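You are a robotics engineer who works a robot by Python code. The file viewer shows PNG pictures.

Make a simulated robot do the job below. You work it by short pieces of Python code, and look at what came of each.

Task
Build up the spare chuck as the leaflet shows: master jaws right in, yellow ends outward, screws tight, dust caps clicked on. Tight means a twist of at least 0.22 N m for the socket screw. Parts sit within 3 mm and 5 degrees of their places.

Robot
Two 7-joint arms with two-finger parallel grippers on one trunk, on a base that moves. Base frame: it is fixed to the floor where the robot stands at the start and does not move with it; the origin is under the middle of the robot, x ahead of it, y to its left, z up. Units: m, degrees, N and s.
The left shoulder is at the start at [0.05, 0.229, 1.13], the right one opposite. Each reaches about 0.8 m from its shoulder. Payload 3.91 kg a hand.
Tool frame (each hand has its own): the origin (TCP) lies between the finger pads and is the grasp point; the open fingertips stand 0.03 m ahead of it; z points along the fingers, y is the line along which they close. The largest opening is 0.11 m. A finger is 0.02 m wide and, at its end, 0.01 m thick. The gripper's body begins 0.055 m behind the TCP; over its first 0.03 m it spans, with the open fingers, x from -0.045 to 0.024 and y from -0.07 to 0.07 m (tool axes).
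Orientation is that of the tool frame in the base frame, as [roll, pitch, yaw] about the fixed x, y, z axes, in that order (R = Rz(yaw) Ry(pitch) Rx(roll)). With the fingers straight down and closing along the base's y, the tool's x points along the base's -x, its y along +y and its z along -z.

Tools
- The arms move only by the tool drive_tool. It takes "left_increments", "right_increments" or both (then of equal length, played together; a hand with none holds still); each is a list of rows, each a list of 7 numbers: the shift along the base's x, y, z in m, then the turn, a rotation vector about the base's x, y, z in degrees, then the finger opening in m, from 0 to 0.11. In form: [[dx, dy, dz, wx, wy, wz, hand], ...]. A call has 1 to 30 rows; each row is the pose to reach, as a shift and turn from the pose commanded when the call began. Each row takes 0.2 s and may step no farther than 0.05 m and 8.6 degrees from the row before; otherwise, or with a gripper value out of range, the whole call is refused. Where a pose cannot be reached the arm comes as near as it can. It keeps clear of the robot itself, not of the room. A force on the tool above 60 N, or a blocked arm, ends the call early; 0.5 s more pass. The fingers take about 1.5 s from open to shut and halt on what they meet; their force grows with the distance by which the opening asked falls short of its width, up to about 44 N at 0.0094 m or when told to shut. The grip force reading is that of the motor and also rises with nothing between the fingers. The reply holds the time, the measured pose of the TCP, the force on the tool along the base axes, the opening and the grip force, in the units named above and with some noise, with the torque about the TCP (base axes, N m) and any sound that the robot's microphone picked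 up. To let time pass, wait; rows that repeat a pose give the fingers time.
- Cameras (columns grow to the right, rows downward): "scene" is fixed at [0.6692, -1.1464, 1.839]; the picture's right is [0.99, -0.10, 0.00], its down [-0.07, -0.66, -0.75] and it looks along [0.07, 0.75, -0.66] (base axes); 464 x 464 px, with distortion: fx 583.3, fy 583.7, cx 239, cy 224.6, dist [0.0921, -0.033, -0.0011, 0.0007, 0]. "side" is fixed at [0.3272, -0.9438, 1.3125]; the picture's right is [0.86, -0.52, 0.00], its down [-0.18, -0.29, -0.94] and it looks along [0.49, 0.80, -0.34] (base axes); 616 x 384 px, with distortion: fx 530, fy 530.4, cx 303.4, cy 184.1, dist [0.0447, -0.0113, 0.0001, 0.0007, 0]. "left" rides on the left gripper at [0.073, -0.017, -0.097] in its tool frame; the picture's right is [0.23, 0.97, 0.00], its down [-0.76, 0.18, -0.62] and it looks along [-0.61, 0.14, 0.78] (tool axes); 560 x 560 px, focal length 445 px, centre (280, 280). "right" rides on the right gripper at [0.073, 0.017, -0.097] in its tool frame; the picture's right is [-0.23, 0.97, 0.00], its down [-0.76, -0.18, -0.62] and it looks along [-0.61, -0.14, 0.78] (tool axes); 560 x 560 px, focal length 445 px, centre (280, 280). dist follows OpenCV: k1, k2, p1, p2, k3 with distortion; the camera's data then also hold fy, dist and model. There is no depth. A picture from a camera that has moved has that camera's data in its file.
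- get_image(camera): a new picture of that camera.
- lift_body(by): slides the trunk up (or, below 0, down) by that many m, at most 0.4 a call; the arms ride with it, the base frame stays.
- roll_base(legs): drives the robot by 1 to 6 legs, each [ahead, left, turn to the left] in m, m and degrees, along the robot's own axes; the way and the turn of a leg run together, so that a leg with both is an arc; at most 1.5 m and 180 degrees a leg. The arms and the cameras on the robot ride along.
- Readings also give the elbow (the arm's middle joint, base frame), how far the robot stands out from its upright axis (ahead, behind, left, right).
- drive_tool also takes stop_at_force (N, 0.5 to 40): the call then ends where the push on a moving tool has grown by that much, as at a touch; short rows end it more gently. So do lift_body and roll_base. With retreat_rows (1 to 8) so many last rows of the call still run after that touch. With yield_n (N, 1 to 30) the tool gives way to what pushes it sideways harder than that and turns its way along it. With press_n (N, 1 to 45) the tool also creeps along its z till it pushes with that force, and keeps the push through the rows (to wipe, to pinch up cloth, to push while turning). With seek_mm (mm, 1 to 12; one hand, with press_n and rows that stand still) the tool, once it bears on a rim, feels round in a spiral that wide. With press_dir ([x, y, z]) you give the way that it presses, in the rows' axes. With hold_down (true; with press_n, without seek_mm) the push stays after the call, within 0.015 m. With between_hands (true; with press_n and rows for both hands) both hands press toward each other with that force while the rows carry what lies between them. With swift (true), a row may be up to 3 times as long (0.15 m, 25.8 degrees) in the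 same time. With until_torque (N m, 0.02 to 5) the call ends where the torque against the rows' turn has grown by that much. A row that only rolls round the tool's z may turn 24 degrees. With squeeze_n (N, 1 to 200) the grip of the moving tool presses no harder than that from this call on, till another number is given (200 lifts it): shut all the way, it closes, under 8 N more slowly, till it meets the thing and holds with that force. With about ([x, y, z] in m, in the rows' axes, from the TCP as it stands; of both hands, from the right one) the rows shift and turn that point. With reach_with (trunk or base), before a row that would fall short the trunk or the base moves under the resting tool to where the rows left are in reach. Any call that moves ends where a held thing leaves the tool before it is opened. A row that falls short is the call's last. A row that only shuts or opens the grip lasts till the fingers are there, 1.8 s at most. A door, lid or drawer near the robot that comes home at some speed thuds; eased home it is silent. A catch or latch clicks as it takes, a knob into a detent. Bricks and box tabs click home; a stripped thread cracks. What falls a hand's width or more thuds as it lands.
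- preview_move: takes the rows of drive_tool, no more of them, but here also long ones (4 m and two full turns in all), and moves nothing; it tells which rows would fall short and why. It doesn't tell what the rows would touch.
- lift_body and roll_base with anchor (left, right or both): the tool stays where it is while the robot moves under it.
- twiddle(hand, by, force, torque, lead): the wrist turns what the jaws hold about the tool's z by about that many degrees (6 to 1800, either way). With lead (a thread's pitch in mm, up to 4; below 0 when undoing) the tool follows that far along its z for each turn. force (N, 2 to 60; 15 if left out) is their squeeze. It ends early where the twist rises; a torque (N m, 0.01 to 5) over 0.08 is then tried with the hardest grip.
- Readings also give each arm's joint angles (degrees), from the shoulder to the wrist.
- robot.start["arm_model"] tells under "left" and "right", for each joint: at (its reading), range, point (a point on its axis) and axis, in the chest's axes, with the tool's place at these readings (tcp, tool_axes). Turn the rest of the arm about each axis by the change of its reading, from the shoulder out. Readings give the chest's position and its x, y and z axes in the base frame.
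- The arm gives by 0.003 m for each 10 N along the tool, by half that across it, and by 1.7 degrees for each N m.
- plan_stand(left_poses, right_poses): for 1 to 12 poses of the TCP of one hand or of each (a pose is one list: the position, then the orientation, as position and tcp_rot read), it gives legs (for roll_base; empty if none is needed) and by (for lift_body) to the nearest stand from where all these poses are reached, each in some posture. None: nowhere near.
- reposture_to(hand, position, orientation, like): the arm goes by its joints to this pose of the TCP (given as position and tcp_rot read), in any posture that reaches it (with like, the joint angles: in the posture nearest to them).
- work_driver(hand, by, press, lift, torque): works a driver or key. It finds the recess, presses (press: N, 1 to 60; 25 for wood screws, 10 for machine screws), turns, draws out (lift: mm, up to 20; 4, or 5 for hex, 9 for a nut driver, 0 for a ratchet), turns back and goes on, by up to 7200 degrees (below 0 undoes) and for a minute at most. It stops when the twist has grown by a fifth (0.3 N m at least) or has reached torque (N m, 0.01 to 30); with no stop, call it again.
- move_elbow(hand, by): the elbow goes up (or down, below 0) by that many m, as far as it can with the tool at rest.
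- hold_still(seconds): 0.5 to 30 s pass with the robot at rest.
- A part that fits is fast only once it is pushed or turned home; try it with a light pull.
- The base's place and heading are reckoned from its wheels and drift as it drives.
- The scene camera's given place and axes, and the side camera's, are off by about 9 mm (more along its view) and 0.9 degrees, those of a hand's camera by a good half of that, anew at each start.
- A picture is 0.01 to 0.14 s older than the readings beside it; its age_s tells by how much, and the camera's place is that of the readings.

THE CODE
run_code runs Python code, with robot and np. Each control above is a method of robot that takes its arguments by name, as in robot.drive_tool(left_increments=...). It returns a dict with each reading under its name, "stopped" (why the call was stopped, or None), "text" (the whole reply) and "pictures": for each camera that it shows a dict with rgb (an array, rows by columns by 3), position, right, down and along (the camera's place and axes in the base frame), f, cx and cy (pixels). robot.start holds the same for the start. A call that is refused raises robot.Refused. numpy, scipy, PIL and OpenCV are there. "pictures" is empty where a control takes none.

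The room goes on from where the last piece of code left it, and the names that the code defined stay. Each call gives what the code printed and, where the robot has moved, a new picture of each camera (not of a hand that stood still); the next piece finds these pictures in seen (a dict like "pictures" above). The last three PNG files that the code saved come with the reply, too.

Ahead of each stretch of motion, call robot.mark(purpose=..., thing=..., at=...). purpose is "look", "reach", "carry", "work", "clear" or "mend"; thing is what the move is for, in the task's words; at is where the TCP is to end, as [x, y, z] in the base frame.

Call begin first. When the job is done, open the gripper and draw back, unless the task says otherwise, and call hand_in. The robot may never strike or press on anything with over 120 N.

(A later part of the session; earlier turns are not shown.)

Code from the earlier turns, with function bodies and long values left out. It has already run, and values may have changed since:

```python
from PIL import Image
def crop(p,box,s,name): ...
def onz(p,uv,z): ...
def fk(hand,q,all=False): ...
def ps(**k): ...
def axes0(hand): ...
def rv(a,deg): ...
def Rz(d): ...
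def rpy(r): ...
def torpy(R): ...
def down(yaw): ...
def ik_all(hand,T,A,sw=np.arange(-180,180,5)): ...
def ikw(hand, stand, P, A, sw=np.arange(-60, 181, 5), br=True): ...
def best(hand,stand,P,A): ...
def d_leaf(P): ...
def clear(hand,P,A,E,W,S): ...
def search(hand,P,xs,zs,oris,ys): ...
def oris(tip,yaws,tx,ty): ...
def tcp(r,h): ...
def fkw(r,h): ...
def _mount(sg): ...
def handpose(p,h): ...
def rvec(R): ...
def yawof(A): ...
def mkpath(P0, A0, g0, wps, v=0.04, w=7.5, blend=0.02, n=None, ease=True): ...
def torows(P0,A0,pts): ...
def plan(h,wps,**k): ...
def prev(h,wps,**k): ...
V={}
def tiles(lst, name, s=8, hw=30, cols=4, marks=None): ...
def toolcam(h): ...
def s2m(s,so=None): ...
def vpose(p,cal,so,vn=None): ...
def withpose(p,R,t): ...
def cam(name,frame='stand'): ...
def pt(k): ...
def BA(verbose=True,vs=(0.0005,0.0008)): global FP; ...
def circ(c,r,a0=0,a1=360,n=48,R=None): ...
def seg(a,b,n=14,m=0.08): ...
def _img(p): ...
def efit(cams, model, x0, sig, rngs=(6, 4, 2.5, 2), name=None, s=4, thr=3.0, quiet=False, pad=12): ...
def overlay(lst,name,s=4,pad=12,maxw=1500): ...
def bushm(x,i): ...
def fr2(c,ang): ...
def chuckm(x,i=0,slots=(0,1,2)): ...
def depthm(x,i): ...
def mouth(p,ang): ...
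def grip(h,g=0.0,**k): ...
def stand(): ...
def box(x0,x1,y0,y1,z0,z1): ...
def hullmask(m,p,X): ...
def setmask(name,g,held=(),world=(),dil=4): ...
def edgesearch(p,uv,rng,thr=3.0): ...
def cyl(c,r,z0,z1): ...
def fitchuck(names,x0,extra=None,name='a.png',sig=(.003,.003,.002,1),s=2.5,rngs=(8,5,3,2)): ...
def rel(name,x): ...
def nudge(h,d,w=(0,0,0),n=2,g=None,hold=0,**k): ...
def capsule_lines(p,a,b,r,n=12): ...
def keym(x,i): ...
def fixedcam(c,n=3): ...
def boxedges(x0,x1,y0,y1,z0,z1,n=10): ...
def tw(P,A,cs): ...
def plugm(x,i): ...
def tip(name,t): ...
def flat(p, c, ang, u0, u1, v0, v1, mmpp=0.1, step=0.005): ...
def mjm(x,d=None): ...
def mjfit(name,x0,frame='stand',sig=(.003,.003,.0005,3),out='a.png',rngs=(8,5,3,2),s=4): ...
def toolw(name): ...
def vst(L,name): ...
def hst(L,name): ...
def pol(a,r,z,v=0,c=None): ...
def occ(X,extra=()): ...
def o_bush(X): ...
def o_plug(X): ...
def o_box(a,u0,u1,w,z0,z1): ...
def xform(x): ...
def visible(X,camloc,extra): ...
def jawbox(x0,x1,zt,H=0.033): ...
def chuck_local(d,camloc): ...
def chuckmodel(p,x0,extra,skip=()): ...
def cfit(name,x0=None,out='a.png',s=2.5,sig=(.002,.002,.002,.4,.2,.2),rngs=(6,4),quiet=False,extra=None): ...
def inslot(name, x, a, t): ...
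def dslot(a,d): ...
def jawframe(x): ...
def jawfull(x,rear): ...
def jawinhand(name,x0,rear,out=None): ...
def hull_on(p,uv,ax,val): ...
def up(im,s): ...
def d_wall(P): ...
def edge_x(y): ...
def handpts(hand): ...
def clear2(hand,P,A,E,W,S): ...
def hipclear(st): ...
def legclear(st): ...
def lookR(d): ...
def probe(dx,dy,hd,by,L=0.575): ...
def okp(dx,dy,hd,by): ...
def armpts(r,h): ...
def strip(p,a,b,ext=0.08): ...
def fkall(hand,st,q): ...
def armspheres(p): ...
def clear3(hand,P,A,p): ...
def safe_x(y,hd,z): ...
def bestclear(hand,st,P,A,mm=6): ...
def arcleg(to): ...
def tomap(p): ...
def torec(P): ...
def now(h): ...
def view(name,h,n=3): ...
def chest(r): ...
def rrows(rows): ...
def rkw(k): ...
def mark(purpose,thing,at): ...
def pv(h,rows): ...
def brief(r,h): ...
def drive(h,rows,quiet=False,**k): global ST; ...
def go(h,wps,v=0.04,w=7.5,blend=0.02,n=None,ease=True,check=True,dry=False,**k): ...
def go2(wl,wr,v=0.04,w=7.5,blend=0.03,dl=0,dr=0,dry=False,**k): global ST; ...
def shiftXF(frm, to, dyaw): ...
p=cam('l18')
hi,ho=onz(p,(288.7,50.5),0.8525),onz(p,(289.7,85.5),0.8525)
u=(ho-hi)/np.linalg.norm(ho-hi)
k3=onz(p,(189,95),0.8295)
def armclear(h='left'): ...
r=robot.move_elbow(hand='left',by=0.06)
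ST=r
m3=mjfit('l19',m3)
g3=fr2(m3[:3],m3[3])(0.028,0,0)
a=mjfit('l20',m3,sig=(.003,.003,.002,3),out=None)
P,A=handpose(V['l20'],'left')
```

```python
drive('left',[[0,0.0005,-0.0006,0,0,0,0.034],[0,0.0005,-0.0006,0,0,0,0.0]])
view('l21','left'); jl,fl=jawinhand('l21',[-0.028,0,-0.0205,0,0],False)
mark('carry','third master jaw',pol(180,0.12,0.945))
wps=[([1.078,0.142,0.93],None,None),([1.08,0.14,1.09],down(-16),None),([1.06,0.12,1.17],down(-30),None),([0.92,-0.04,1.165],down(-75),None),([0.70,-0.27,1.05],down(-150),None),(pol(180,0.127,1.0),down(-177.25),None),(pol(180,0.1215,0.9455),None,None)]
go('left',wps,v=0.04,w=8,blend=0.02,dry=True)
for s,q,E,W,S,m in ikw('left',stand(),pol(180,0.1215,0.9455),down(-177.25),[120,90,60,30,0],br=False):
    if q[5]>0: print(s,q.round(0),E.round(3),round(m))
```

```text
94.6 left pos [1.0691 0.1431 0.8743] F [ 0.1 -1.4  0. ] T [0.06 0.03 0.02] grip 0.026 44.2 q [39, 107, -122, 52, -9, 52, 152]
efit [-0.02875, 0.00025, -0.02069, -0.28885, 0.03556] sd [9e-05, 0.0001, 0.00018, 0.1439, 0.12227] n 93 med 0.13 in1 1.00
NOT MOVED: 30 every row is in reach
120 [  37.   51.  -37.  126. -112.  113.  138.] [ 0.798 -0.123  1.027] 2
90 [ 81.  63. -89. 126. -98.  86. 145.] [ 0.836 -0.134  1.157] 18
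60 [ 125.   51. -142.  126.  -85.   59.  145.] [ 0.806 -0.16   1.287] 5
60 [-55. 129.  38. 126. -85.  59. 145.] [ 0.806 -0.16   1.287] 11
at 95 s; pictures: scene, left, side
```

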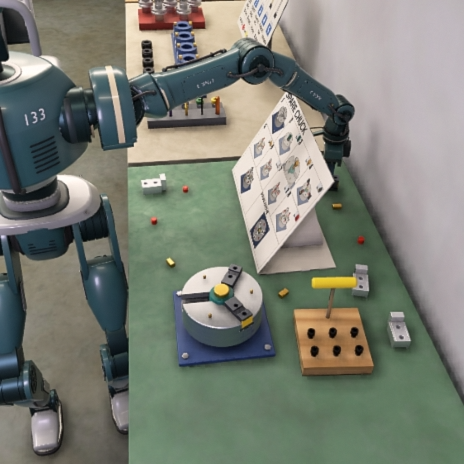

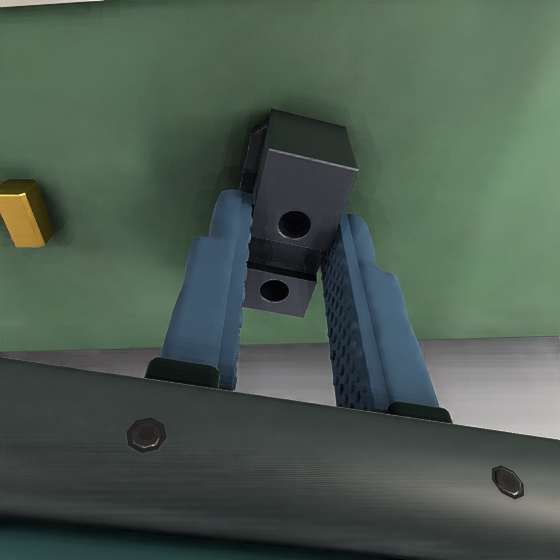

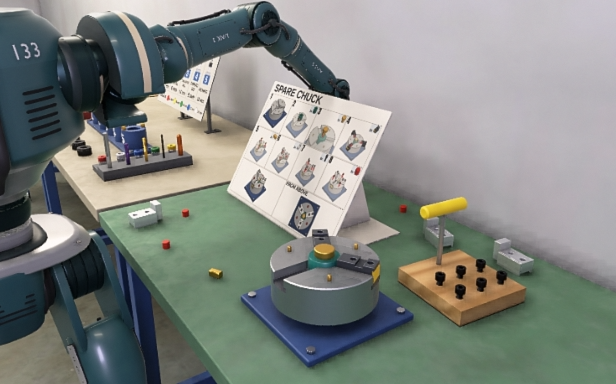

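```python
wps[-1]=(pol(180,0.093+fl[0],0.910-0.0195+fl[2]),None,None)
go('left',wps,v=0.04,w=8,blend=0.02)
view('l22','left'); jl,fl=jawinhand('l22',jl,False); setmask('l22',0.026,jawbox(fl[0]-0.0585,fl[0],fl[2]-0.033))
x=cfit('l22',rngs=(10,6,4)); print(inslot('l22',x,180,fl))
```

```text
101.1 left pos [ 0.613  -0.331   0.9437] F [-0.1 -0.6 -3. ] T [ 0.01  0.05 -0.02] grip 0.026 44.5 q [-48, 135, 28, 126, -80, 50, 144]
  cam-tcp [ 0.6136 -0.3322  0.943 ] yaw -177.35 z-axis [-0.0041 -0.0041 -1.    ]
efit [-0.02845, -1e-05, -0.02065, 0.12621, 0.98912] sd [9e-05, 0.0001, 0.00018, 0.1398, 0.1295] n 93 med 0.15 in1 0.94
efit [0.73474, -0.32759, 0.90993, 2.67298, 0.13805, 0.21075] sd [0.00013, 0.0001, 0.00033, 0.0708, 0.13025, 0.07262] n 74 med 0.13 in1 0.97
(array([ 92.37,  -0.84, -21.04]), np.float64(-0.03), array([0.04, 0.37]))
at 101 s; pictures: scene, left, side, a.png
```

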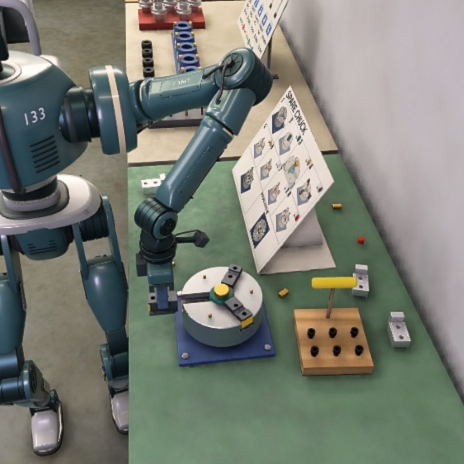

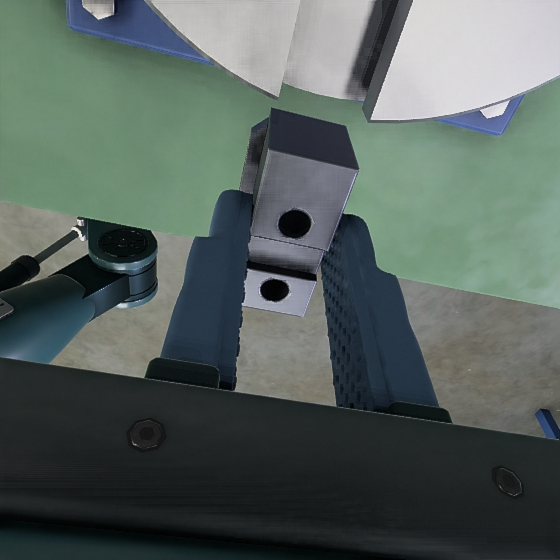

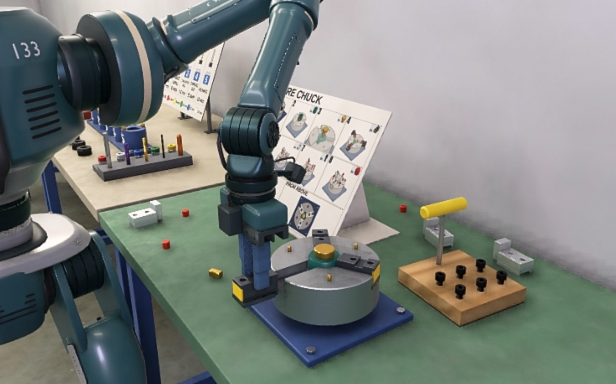

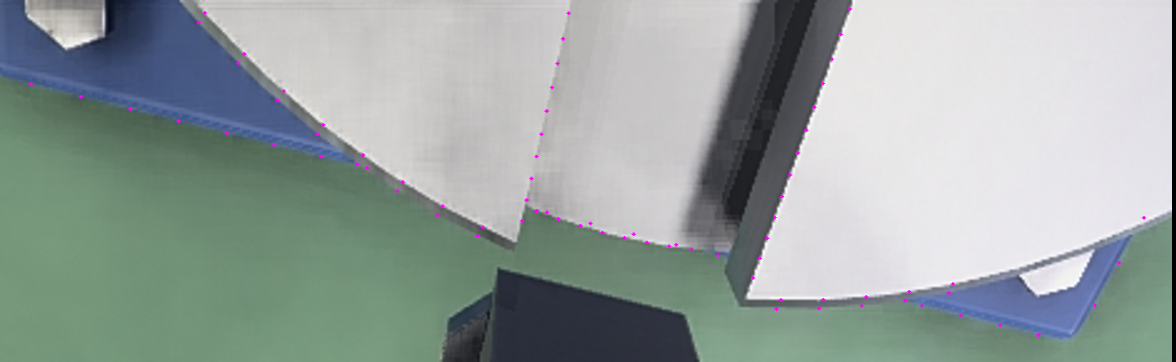

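```python
nudge('left',dslot(180,[-5.3,0.8,1.0]),n=2,hold=1)
view('l23','left'); V['l23']['mask']=V['l22']['mask']; x=cfit('l23',x,out=None); print(inslot('l23',x,180,fl))
```

```text
101.8 left pos [ 0.6176 -0.3324  0.9436] F [ 0.6 -0.1 -4.2] T [ 0.01 -0.01  0.02] grip 0.026 44.1 q [-48, 135, 28, 126, -80, 51, 143]
efit [0.73414, -0.32721, 0.91033, 2.85477, -0.00465, 0.03523] sd [0.00015, 0.00012, 0.00031, 0.09503, 0.19046, 0.08715] n 59 med 0.11 in1 1.00
(array([ 87.42,   0.1 , -20.61]), np.float64(-0.1), array([0.1 , 0.05]))
at 102 s; pictures: scene, left, side
```

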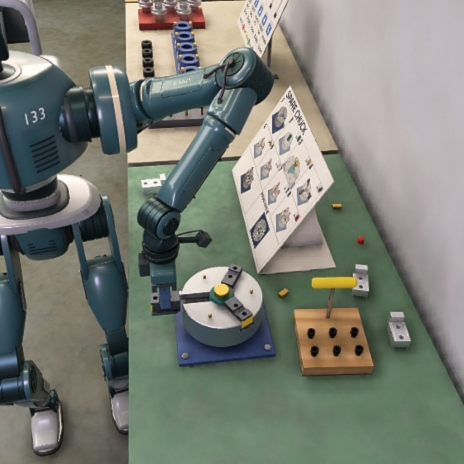

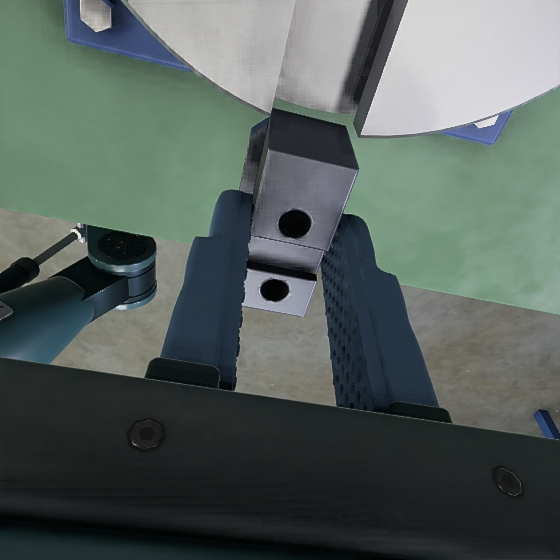

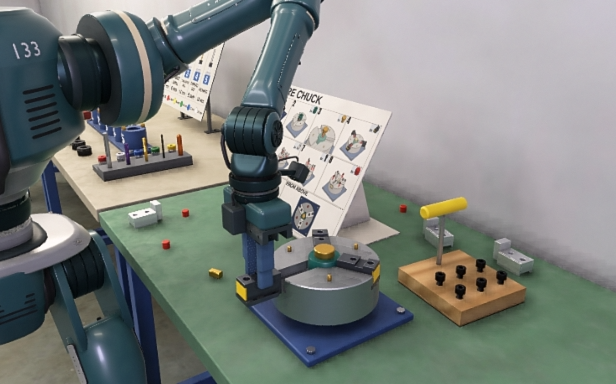

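```python
mark('work','third master jaw',pol(180,0.054,0.943))
rows=[[*dslot(180,[-d,-0.05,z]).tolist(),0,0,0,0.0] for d,z in ((1.5,0.3),(3.5,0.4),(5,0.2),(6,-0.5),(7.5,-0.7),(10,-0.7),(15,-0.6),(20,-0.5),(25,-0.4),(30,-0.3),(35,-0.2),(40,-0.2),(45,-0.2),(50,-0.2),(55,-0.2),(59,-0.2),(62,-0.2),(64,-0.2),(65.5,-0.2))]
drive('left',rows,stop_at_force=10)
view('l24','left'); V['l24']['mask']=V['l22']['mask']; x=cfit('l24',x,out=None); jl,fl=jawinhand('l24',jl,False); print(inslot('l24',x,180,fl))
```

```text
105.9 left pos [ 0.6814 -0.3293  0.9445] F [-5.5 -2.  -3.9] T [-0.06  0.11 -0.03] grip 0.026 43.9 q [-42, 124, 21, 122, -80, 55, 129]
efit [0.7337, -0.32783, 0.91043, 2.75701, -0.04359, 0.05387] sd [7e-05, 0.00013, 0.0002, 0.10335, 0.1765, 0.1805] n 43 med 0.08 in1 1.00
efit [-0.02845, -5e-05, -0.02051, 0.19238, 1.15123] sd [0.0002, 0.00014, 0.00044, 0.15901, 0.26397] n 81 med 0.19 in1 0.89
(array([ 24.33,  -0.3 , -19.74]), np.float64(-0.16), array([0.41, 0.14]))
at 106 s; pictures: scene, left, side
```

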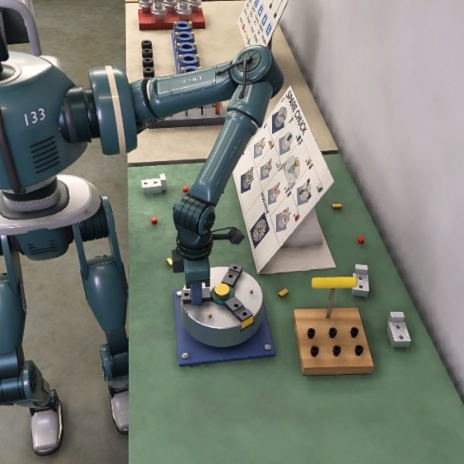

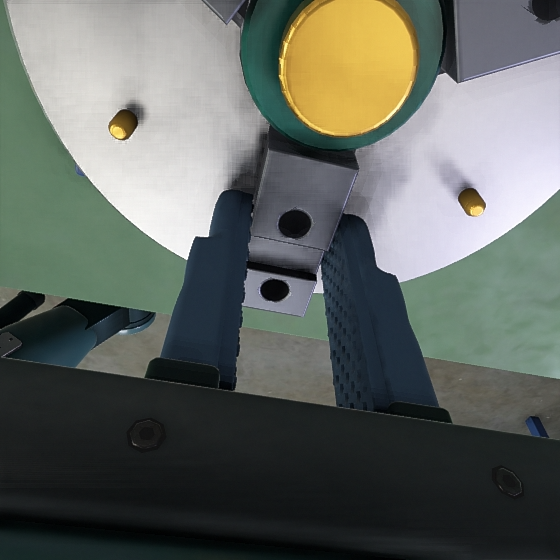

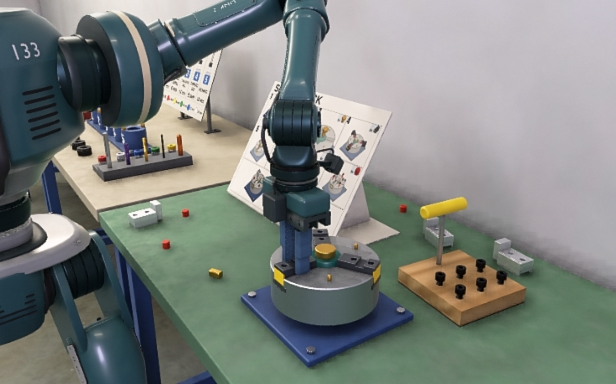

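```python
mark('clear','third master jaw',[0.685,-0.325,1.01])
o=dslot(180,[1.2,0,0])
drive('left',[[o[0],o[1],0,0,0,0,0.033],[o[0],o[1],0.001,0,0,0,0.04],[o[0],o[1],0.012,0,0,0,0.04],[o[0],o[1],0.04,0,0,0,0.04],[0.004,0.004,0.065,0,0,0,0.04]],quiet=True); view('l25','left')
def keymod(x,p,d=(0.011,0.0045,0.006,0.0015,0.0105)):
    f=fr2(x[:3],x[3]); L,w,W,c,H=d; cl=Rz(x[3]).T@(np.array(p['position'])-x[:3])
    out=[seg(f(g*L,-w,0),f(g*L,w,0),8) for g in(-1,1)]
    for g in(-1,1):
        if cl[1]*g>0.02: out.append(seg(f(-L,g*W,-c),f(L,g*W,-c),12))
        elif cl[1]*g>-0.09*cl[2]/0.15 and cl[1]*g<W: out.append(seg(f(-L,g*W,-c),f(L,g*W,-c),12))
        else: out.append(seg(f(-L,g*w,0),f(L,g*w,0),12))
    g=np.sign(cl[0]); out.append(seg(f(g*L,-w,-H),f(g*L,w,-H),8))
    return out
CS=[cam('l18'),cam('l19'),cam('l21')]
k3=efit(CS,lambda x,i:keymod(x,CS[i]),[1.077,0.0455,0.83,-1],[.003,.003,.002,3],rngs=(5,3,2),name='a.png',s=6)
st=stand()
for dz in(0,0.04):
  for tilt in(-8,0,8):
    A=rv([0,1,0],tilt)@down(k3[3]); P=np.array([k3[0],k3[1],0.824])-A[:,2]*0.0296
    print(dz,tilt,bestclear('left',(st[0],st[1],st[2],st[3]+dz),P,A,mm=3))
for s,q,E,W,S,m in ikw('left',st,[k3[0],k3[1],0.8535],down(k3[3]),[20,10,0,-10,-20],br=False):
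    if q[5]>0: print(s,q.round(0),round(m),clear3('left',*fkall('left',st,q)).round(3))
```

```text
efit [1.07805, 0.04316, 0.82918, -0.53584] sd [0.00015, 0.0002, 0.00031, 0.63804] n 96 med 0.30 in1 0.88
0 -8 (array([0.003, 0.045, 0.04 ]), np.int64(-5), array([-16., 109., -79.,  68.,  11.,  33., 164.]), 8)
0 0 (array([0.015, 0.062, 0.027]), np.int64(-5), array([159.,  76., 107.,  56.,   7.,  47., 168.]), 4)
0 8 (array([ 0.013,  0.074, -0.002]), np.int64(-10), array([130.,  81., 131.,  40.,  10.,  64., 169.]), 3)
0.04 -8 (array([0.006, 0.045, 0.04 ]), np.int64(-10), array([146.,  77., 115.,  63.,  19.,  32., 159.]), 13)
0.04 0 (array([0.017, 0.062, 0.027]), np.int64(-5), array([-37.,  98., -58.,  51.,   7.,  46., 169.]), 3)
0.04 8 None
0 [168.  77. 102.  56.   0.  47. 172.] 0 [0.015 0.062 0.027]
-10 [150.  75. 111.  56.  13.  48. 165.] 7 [0.015 0.062 0.027]
-20 [135.  73. 117.  56.  26.  49. 159.] 13 [0.013 0.062 0.027]
0 [-12. 103. -78.  56.   0.  47. 172.] 0 [0.015 0.062 0.027]
-10 [-30. 105. -69.  56.  13.  48. 165.] 7 [0.015 0.062 0.027]
-20 [-45. 107. -63.  56.  26.  49. 159.] 13 [0.013 0.062 0.027]
at 107 s; pictures: scene, left, side, a.png
```

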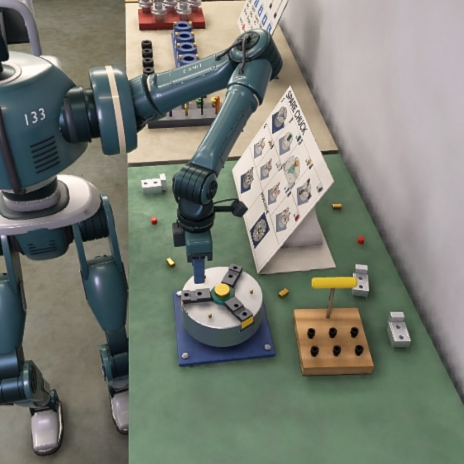

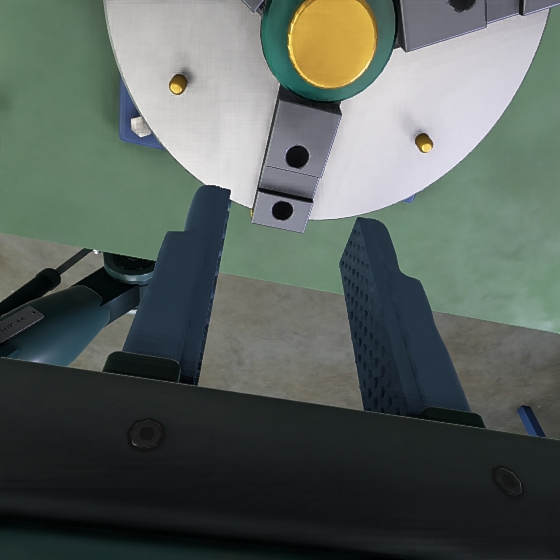

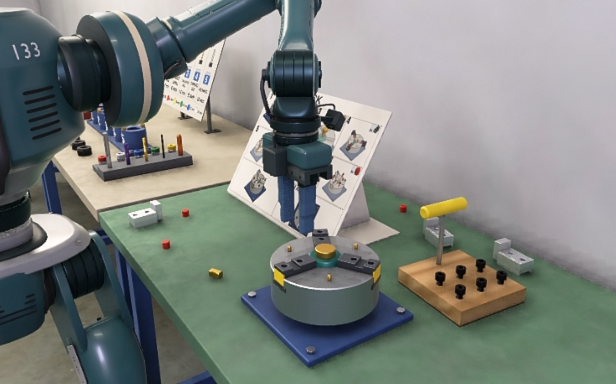

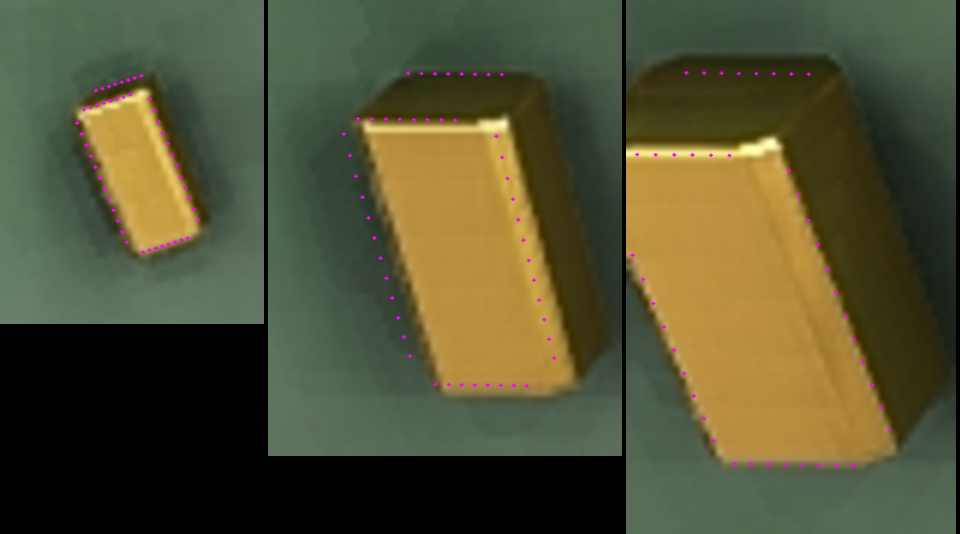

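```python
def fam(hand,st,P,A,sw=np.arange(-60,181,15)):
    o=[k for k in ikw(hand,st,P,A,sw,br=False) if k[1][5]>0]
    for br in(0,1):
        oo=[k for k in o if (k[1][1]>90)==br]
        if oo:
            k=max(oo,key=lambda k:k[5]); print('     br',br,'sw',k[0],[int(min(a[0] for a in oo)),int(max(a[0] for a in oo))],k[1].round(0).astype(int).tolist(),'m',round(k[5]),'E',k[2].round(2))
st=stand()
for z in(1.18,1.23,1.28):
    s_=(st[0],st[1],st[2],z); print('z',z)
    for nm,P,yaws in(('k1',[0.6237,-0.1371,0.854],(31,211)),('t1',[0.575,0.158,0.862],(8,188)),('k2',[0.8796,-0.2537,0.854],(129,))):
        for yw in yaws: print('  ',nm,yw); fam('left',s_,P,down(yw))
```

```text
z 1.18
   k1 31
   k1 211
   t1 8
   t1 188
   k2 129
     br 0 sw 90 [-60, 135] [-26, 76, 12, 99, -105, 78, 35] m 37 E [0.84 0.04 1.11]
     br 1 sw 60 [0, 60] [-21, 99, -13, 99, -86, 55, 37] m 45 E [ 0.85 -0.01  1.21]
z 1.23
   k1 31
     br 0 sw 60 [60, 150] [85, 81, -145, 144, -144, 60, 9] m 0 E [ 0.85 -0.03  1.21]
     br 1 sw 75 [75, 75] [162, 99, 143, 144, -143, 68, -4] m 0 E [0.84 0.03 1.17]
   k1 211
     br 0 sw 60 [60, 150] [85, 81, -145, 144, -144, 60, -171] m 0 E [ 0.85 -0.03  1.21]
   t1 8
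   t1 188
   k2 129
     br 0 sw 75 [-60, 150] [-3, 83, -24, 94, -100, 63, 36] m 50 E [0.85 0.01 1.18]
     br 1 sw 45 [0, 45] [-52, 106, 4, 94, -80, 41, 36] m 14 E [ 0.85 -0.06  1.27]
z 1.28
   k1 31
     br 0 sw 60 [60, 135] [53, 77, -118, 135, -150, 58, 10] m 9 E [ 0.85 -0.04  1.22]
   k1 211
     br 0 sw 105 [60, 135] [-40, 52, -11, 135, -151, 79, 151] m 9 E [0.76 0.12 1.12]
   t1 8
     br 1 sw -60 [-60, -60] [101, 109, 136, 129, 136, 53, 11] m 11 E [0.8  0.13 1.24]
   t1 188
     br 1 sw -60 [-60, -60] [101, 109, 136, 129, 136, 53, -169] m 3 E [0.8  0.13 1.24]
   k2 129
     br 0 sw 75 [-60, 150] [8, 77, -39, 88, -103, 59, 35] m 56 E [ 0.84 -0.    1.2 ]
at 107 s; pictures: none, as the robot has not moved
```

```python
mark('reach','brass key',[k3[0],k3[1],0.853])
go('left',[([0.84,-0.18,1.14],down(220),None),([1.0,0.0,1.16],down(260),None),([1.075,0.043,1.13],down(269.5),0.036),([1.076,0.043,0.93],None,None)],v=0.04,blend=0.025); armclear()
view('l26','left'); CS=[cam('l26')]
y=efit(CS,lambda x,i:keymod(x[:4],CS[i],(0.011,0.0045,0.006,0.0015,x[4])),np.r_[k3[:2],0.8312,k3[3],0.012],[.003,.003,.001,3,.001],rngs=(8,5,3,2),name='a.png',s=8)
```

```text
112.4 left pos [1.0749 0.0402 0.9279] F [-0.1 -0.4 -0.5] T [-0.   -0.04  0.  ] grip 0.036 0.1 q [62, 115, -99, 63, -62, 66, 110]
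  cam-tcp [1.0755 0.0407 0.927 ] yaw -90.72 z-axis [-0.0063 -0.0022 -1.    ]
clear arm/hand/wall [0.047  0.0675 0.019 ]
efit [1.07557, 0.04403, 0.8302, 0.09326, 0.01171] sd [0.00011, 0.00029, 0.0008, 0.76351, 0.00099] n 48 med 0.20 in1 0.77
at 112 s; pictures: scene, left, side, a.png
```

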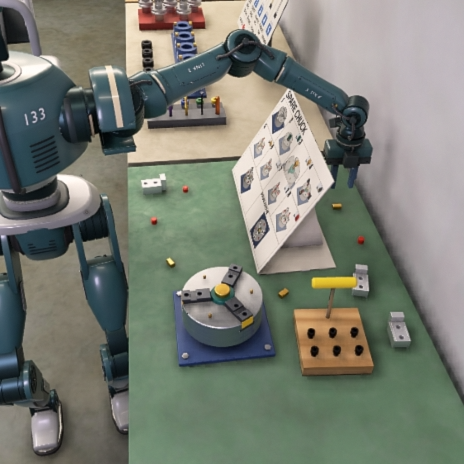

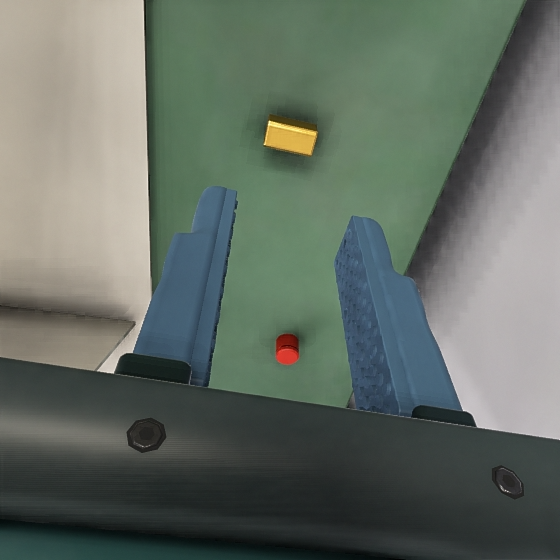

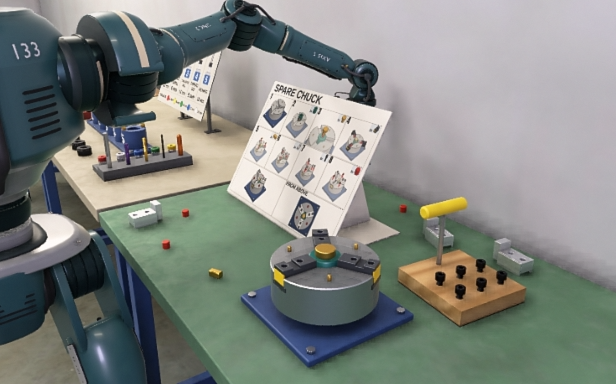

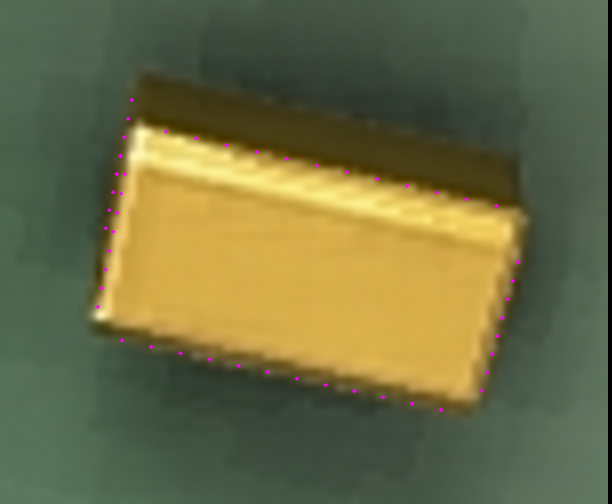

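```python
r=robot.move_elbow(hand='left',by=0.08); ST=r; brief(r,'left'); armclear()
view('l27','left'); CS=[cam('l27')]
y=efit(CS,lambda x,i:keymod(x[:4],CS[i],(0.011,0.0045,0.006,0.0015,0.012)),np.r_[y[:2],0.8312,y[3]],[.003,.003,.001,3],rngs=(8,5,3,2))
q=ST['left_joint angles']; T,A,p=fkall('left',stand(),q); u=(p[5]-p[1])/np.linalg.norm(p[5]-p[1]); e=p[3]-p[1]; e-=u*(e@u); upv=np.array([0,0,1.])-u*u[2]; upv/=np.linalg.norm(upv); print('swivel',np.degrees(np.arctan2(e@np.cross(upv,u),e@upv)))
```

```text
114.1 left pos [1.0747 0.0404 0.9282] F [ 0.5 -0.4  0.5] T [ 0.01 -0.02  0.01] grip 0.036 0.1 q [19, 114, -89, 63, -25, 54, 94]
  >> ['left hand out of reach, approached as far as the arm can: row 1']
clear arm/hand/wall [0.0619 0.0677 0.0189]
efit [1.07554, 0.0441, 0.83041, 0.35702] sd [0.0001, 0.00029, 0.00078, 0.75213] n 48 med 0.17 in1 0.75
swivel 19.931943384485237
at 114 s; pictures: scene, side
```

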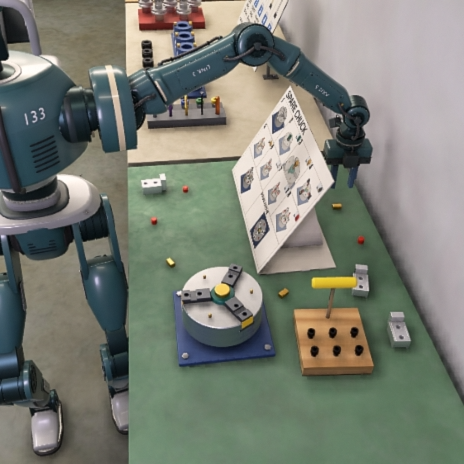

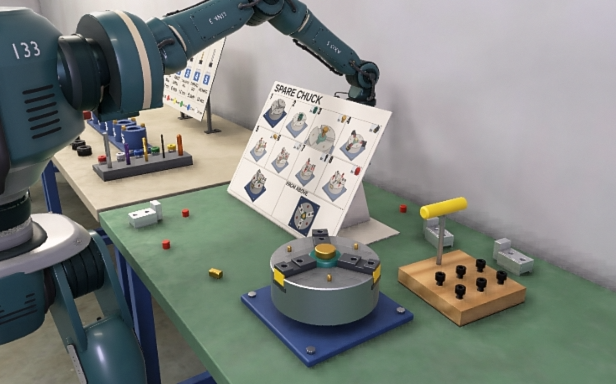

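```python
go('left',[([y[0],y[1],0.875],down(-90),0.034),([y[0],y[1],0.8555],None,None)],v=0.018); armclear()
view('l28','left'); setmask('l28',0.034,dil=2)
def keyinhand(name,x0,out='a.png',sig=(.003,.003,.003,3)):
    p=toolw(name)
    def m(x,i):
        f=fr2(x[:3],x[3]); L,w,W,c,H=KD
        return [seg(f(-w,-L,0),f(-w,L,0),14),seg(f(-W,-L,-c),f(-W,L,-c),14),seg(f(w,-L,0),f(w,L,0),14),seg(f(-W,-L,-H+c),f(-W,L,-H+c),14)]+[seg(f(-w,g*L,0),f(w,g*L,0),8) for g in(-1,1)]
    return efit([p],m,x0,sig,rngs=(5,3,2),name=out,s=8)
KD=(0.011,0.0045,0.006,0.0015,0.012)
kh=keyinhand('l28',[0,0,-0.0245,0])
Image.fromarray(flat(toolw('l28'),[0,0,kh[2]],0,-0.02,0.02,-0.02,0.02,0.05)).save('b.png')
```

```text
115.8 left pos [1.0774 0.0448 0.8581] F [0.8 0.5 0. ] T [-0.01 -0.01  0.03] grip 0.0337 0.0 q [20, 104, -95, 57, -20, 48, 92]
  cam-tcp [1.077  0.044  0.8575] yaw -89.66 z-axis [ 0.0022 -0.0021 -1.    ]
clear arm/hand/wall [0.0148 0.0697 0.0176]
efit [-0.00075, -0.00095, -0.02504, -0.17455] sd [0.00039, 0.00012, 0.00067, 0.41321] n 68 med 0.24 in1 0.96
at 116 s; pictures: scene, left, side, a.png, b.png
```

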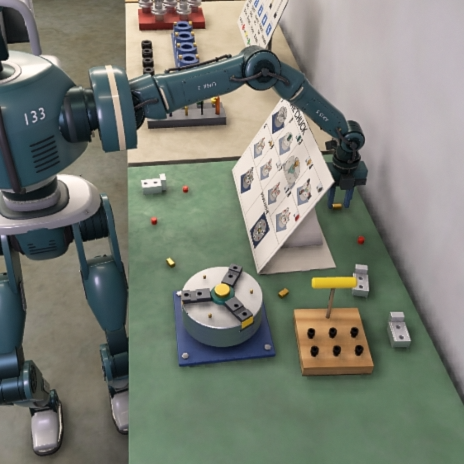

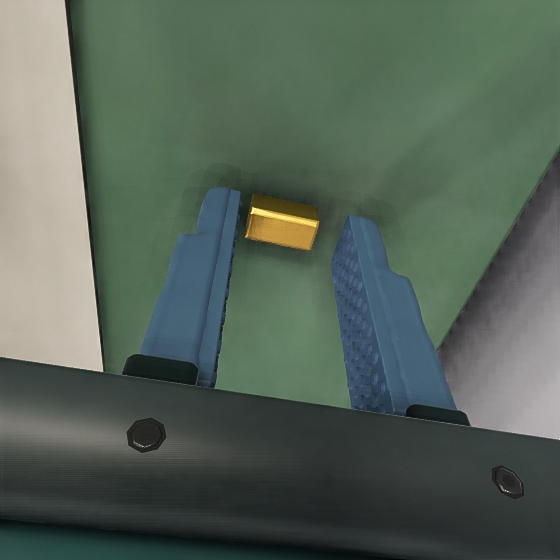

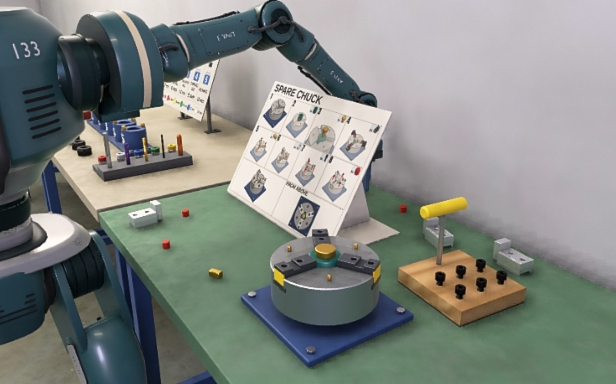

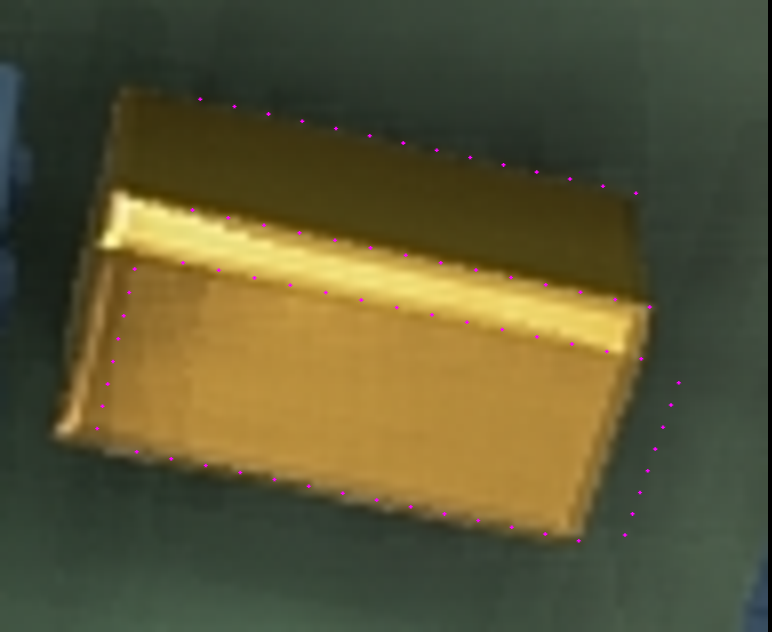

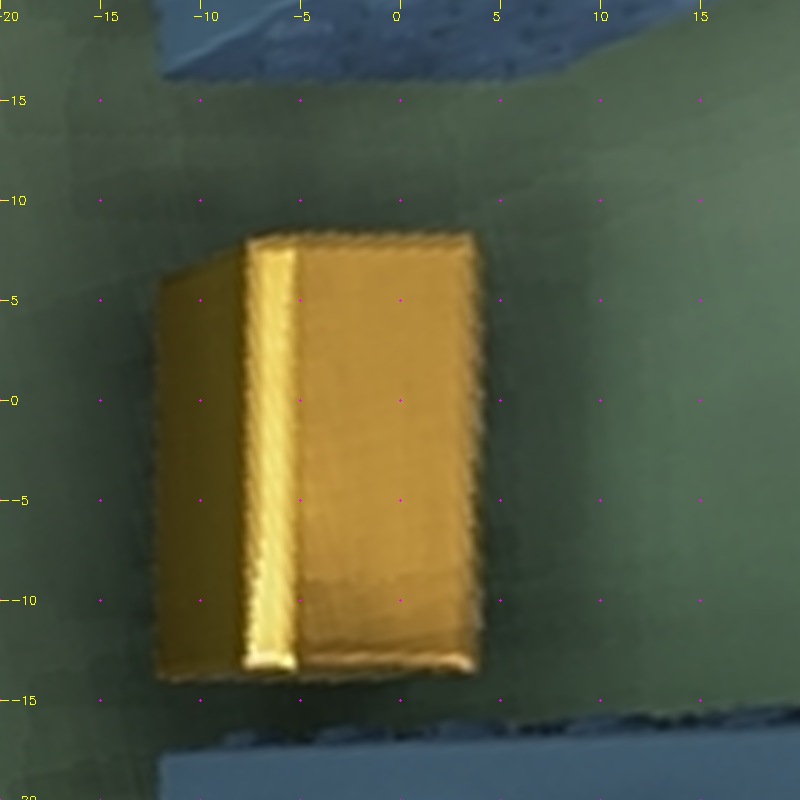

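```python
drive('left',[[-0.002,0,-0.002,0,0,0,0.03],[-0.002,0,-0.002,0,0,0,0.0]]); armclear()
view('l29','left'); setmask('l29',0.0225,dil=1); kh=keyinhand('l29',[-0.0005,0,-0.0235,0])
```

```text
116.4 left pos [1.0758 0.0446 0.857 ] F [0.4 0.2 1.8] T [-0.01  0.    0.01] grip 0.0207 43.9 q [20, 104, -95, 58, -20, 48, 92]
clear arm/hand/wall [0.0142 0.0681 0.0192]
efit [-0.0013, -1e-05, -0.02303, 0.60516] sd [0.00055, 0.003, 0.00094, 0.46775] n 53 med 0.37 in1 1.00
at 116 s; pictures: scene, left, side, a.png
```

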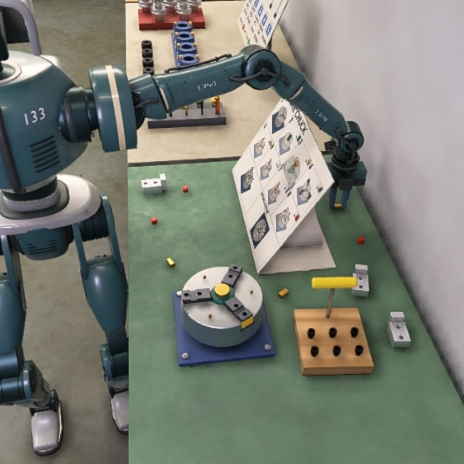

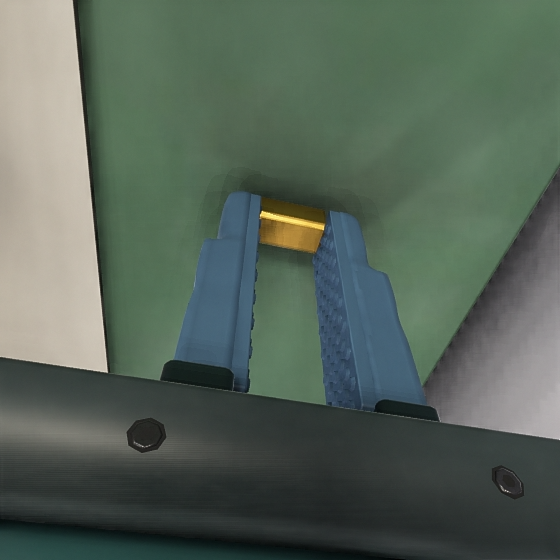

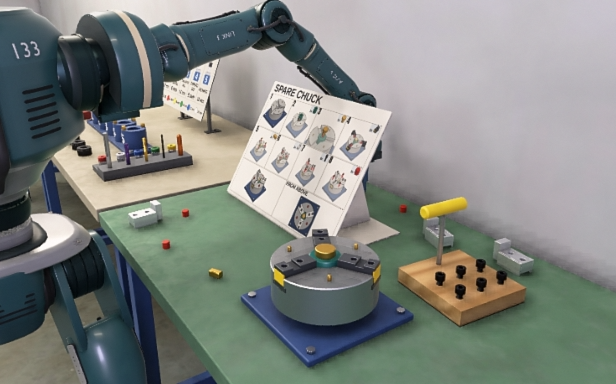

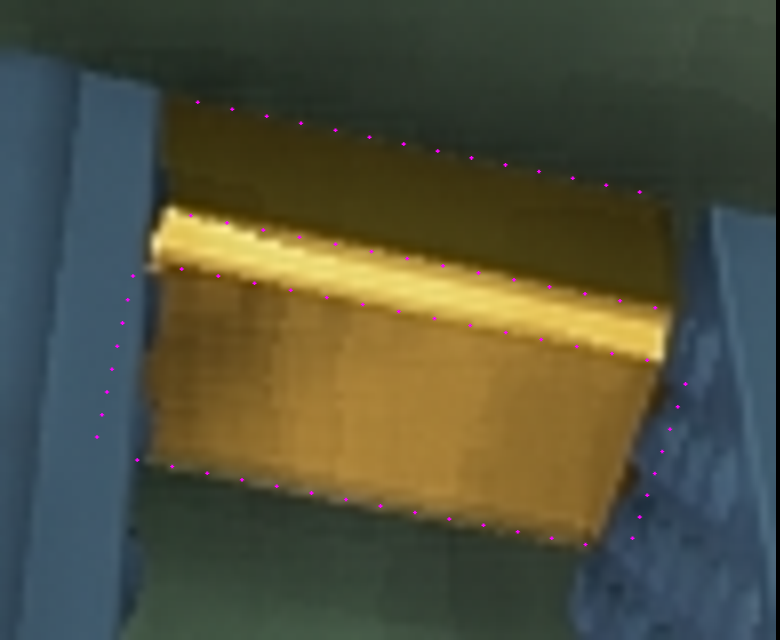

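```python
mark('carry','brass key',pol(180,0.06,0.953))
go('left',[([1.076,0.044,0.93],None,None),([1.072,0.04,1.135],down(-95),None),([0.95,-0.06,1.15],down(-125),None),([0.72,-0.29,1.02],down(-170),None),(pol(180,0.0606,0.99),down(-177.25),None),(pol(180,0.0606,0.9635),None,None)],v=0.04,blend=0.02)
def keyjaw(name,a,kh,out='a.png',x0=None):
    setmask(name,0.0225,dil=1); k=keyinhand(name,kh,out=None,sig=(.002,0,0,1)); k[1]=0
    setmask(name,0.0225,[box(-k[0]-0.006,-k[0]+0.006,-0.011,0.011,-k[2],-k[2]+0.012)],dil=3)
    x=cfit(name,x0,out=None,quiet=True)
    j=mjfit(name,np.r_[pol(a,0.025,x[2]+0.0115,c=x),x[3]+a],sig=(.002,.001,.0004,1),rngs=(6,4,2),out=out)
    P,A=handpose(V[name],V[name]['hand']); K=P+A@np.array([-k[0],0,-k[2]+0.012]); d=Rz(j[3]).T@(K-j[:3])-[0.035,0,0]
    print('jaw nose r,v',(Rz(x[3]+a).T@(j[:3]-x[:3])*1000).round(2),'| key bottom - slot centre (u,v,z over jaw top)',(d*1000).round(2),'yaw',round((yawof(A)-j[3]+90)%180-90,2)); return d*1000,x
EX=[o_bush,o_plug]+[o_box(a,0.024,0.086,0.0145,-0.03,0.0135) for a in(-60,60,180)]
kh=np.array([-0.0008,0,-0.024,0]); view('l30','left'); d,x=keyjaw('l30',180,kh)
```

```text
121.9 left pos [ 0.6707 -0.3282  0.9614] F [ 0.3 -0.  -0.6] T [ 0.03 -0.01  0.  ] grip 0.0207 43.4 q [-39, 127, 21, 124, -78, 56, 131]
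  cam-tcp [ 0.6706 -0.3278  0.9602] yaw -177.29 z-axis [ 0.0049 -0.0025 -1.    ]
efit [-0.00089, 0.0, -0.024, 0.11893] sd [5e-05, 0.0, 0.0, 0.40795] n 55 med 0.33 in1 0.93
efit [0.70839, -0.32881, 0.92006, 182.67491] sd [0.00014, 0.00012, 0.00029, 0.36343] n 65 med 0.49 in1 0.74
jaw nose r,v [25.39 -0.12 11.36] | key bottom - slot centre (u,v,z over jaw top) [ 1.67 -2.64  4.14] yaw 0.04
at 122 s; pictures: scene, left, side, a.png
```

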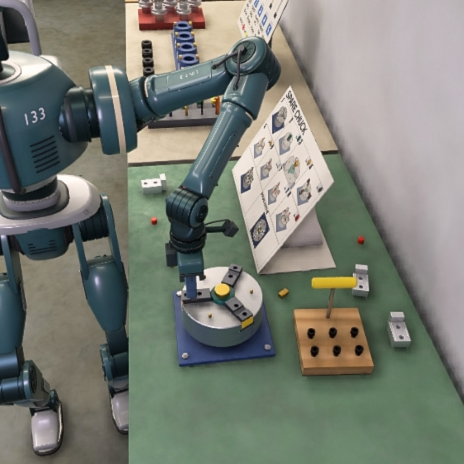

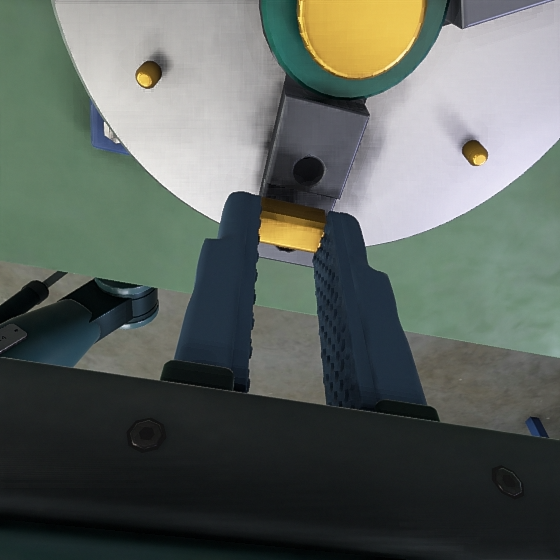

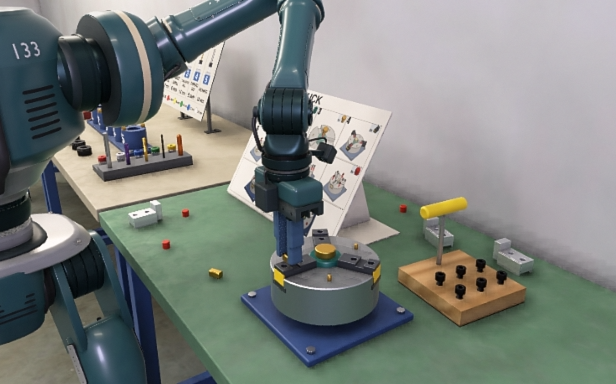

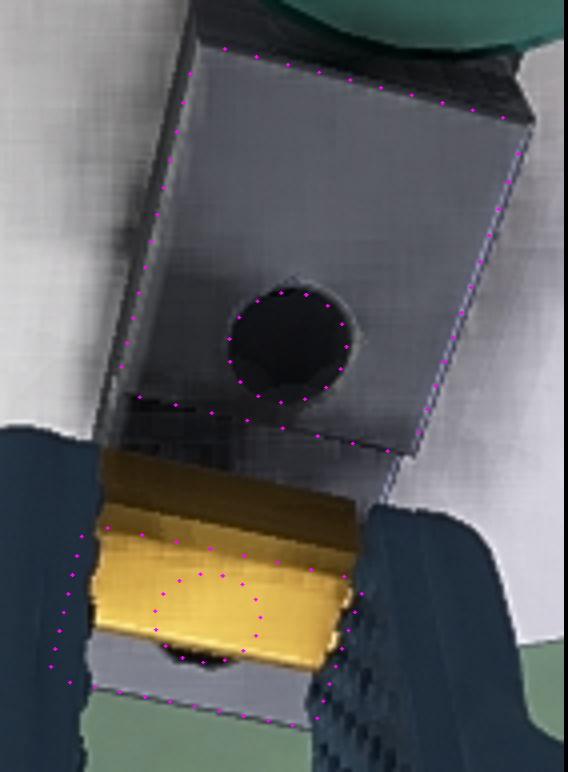

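```python
nudge('left',dslot(180,[-d[0],-d[1]*0.9,-2.2]),n=2,hold=1); view('l31','left'); d,x=keyjaw('l31',180,kh,x0=x,out=None)
```

```text
122.8 left pos [ 0.6712 -0.3298  0.9608] F [ 0.2 -0.5 -0.4] T [ 0.01 -0.01  0.01] grip 0.0207 44.3 q [-40, 127, 21, 123, -77, 55, 130]
efit [-0.00089, 0.0, -0.024, 0.45217] sd [5e-05, 0.0, 0.0, 0.4134] n 55 med 0.30 in1 0.96
efit [0.70897, -0.32923, 0.92314, 182.751] sd [0.00012, 9e-05, 0.00028, 0.21324] n 68 med 0.46 in1 0.81
jaw nose r,v [25.42 -0.22 11.41] | key bottom - slot centre (u,v,z over jaw top) [0.14 0.14 2.88] yaw -0.12
at 123 s; pictures: scene, side
```

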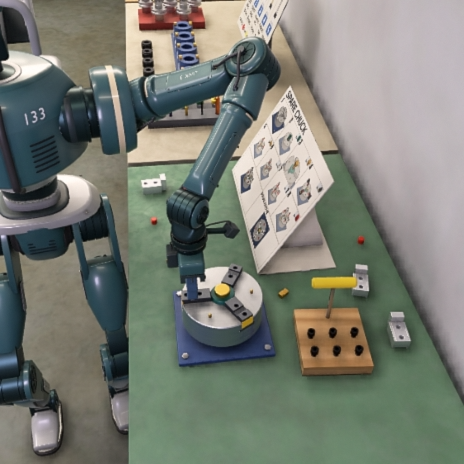

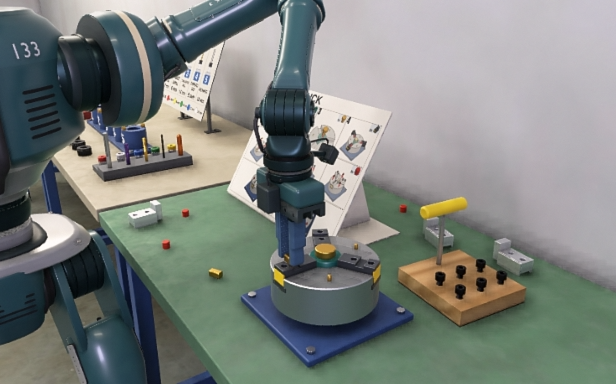

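```python
rows=[[0,0,-z/1000,0,0,0,0.0] for z in (2,4,6,8,9.5,10.5)]
drive('left',rows,stop_at_force=5); view('l32','left'); d,x=keyjaw('l32',180,kh,x0=x)
```

```text
STOP: stopped in row 3 (left hand): the force on the tool changed by as much as was asked; the commanded pose now li
123.9 left pos [ 0.6713 -0.3305  0.9589] F [ 0.5  0.2 -0.3] T [ 0.01 -0.02  0.  ] grip 0.0207 43.7 q [-40, 128, 21, 123, -77, 55, 130]
efit [-0.0009, 0.0, -0.024, 0.3428] sd [4e-05, 0.0, 0.0, 0.40367] n 55 med 0.27 in1 0.95
efit [0.70795, -0.32981, 0.92235, 182.88956] sd [0.00012, 9e-05, 0.00027, 0.19513] n 65 med 0.41 in1 0.78
jaw nose r,v [27.03 -0.13 11.7 ] | key bottom - slot centre (u,v,z over jaw top) [-0.89  0.8   1.31] yaw -0.23
at 124 s; pictures: scene, side, a.png
```

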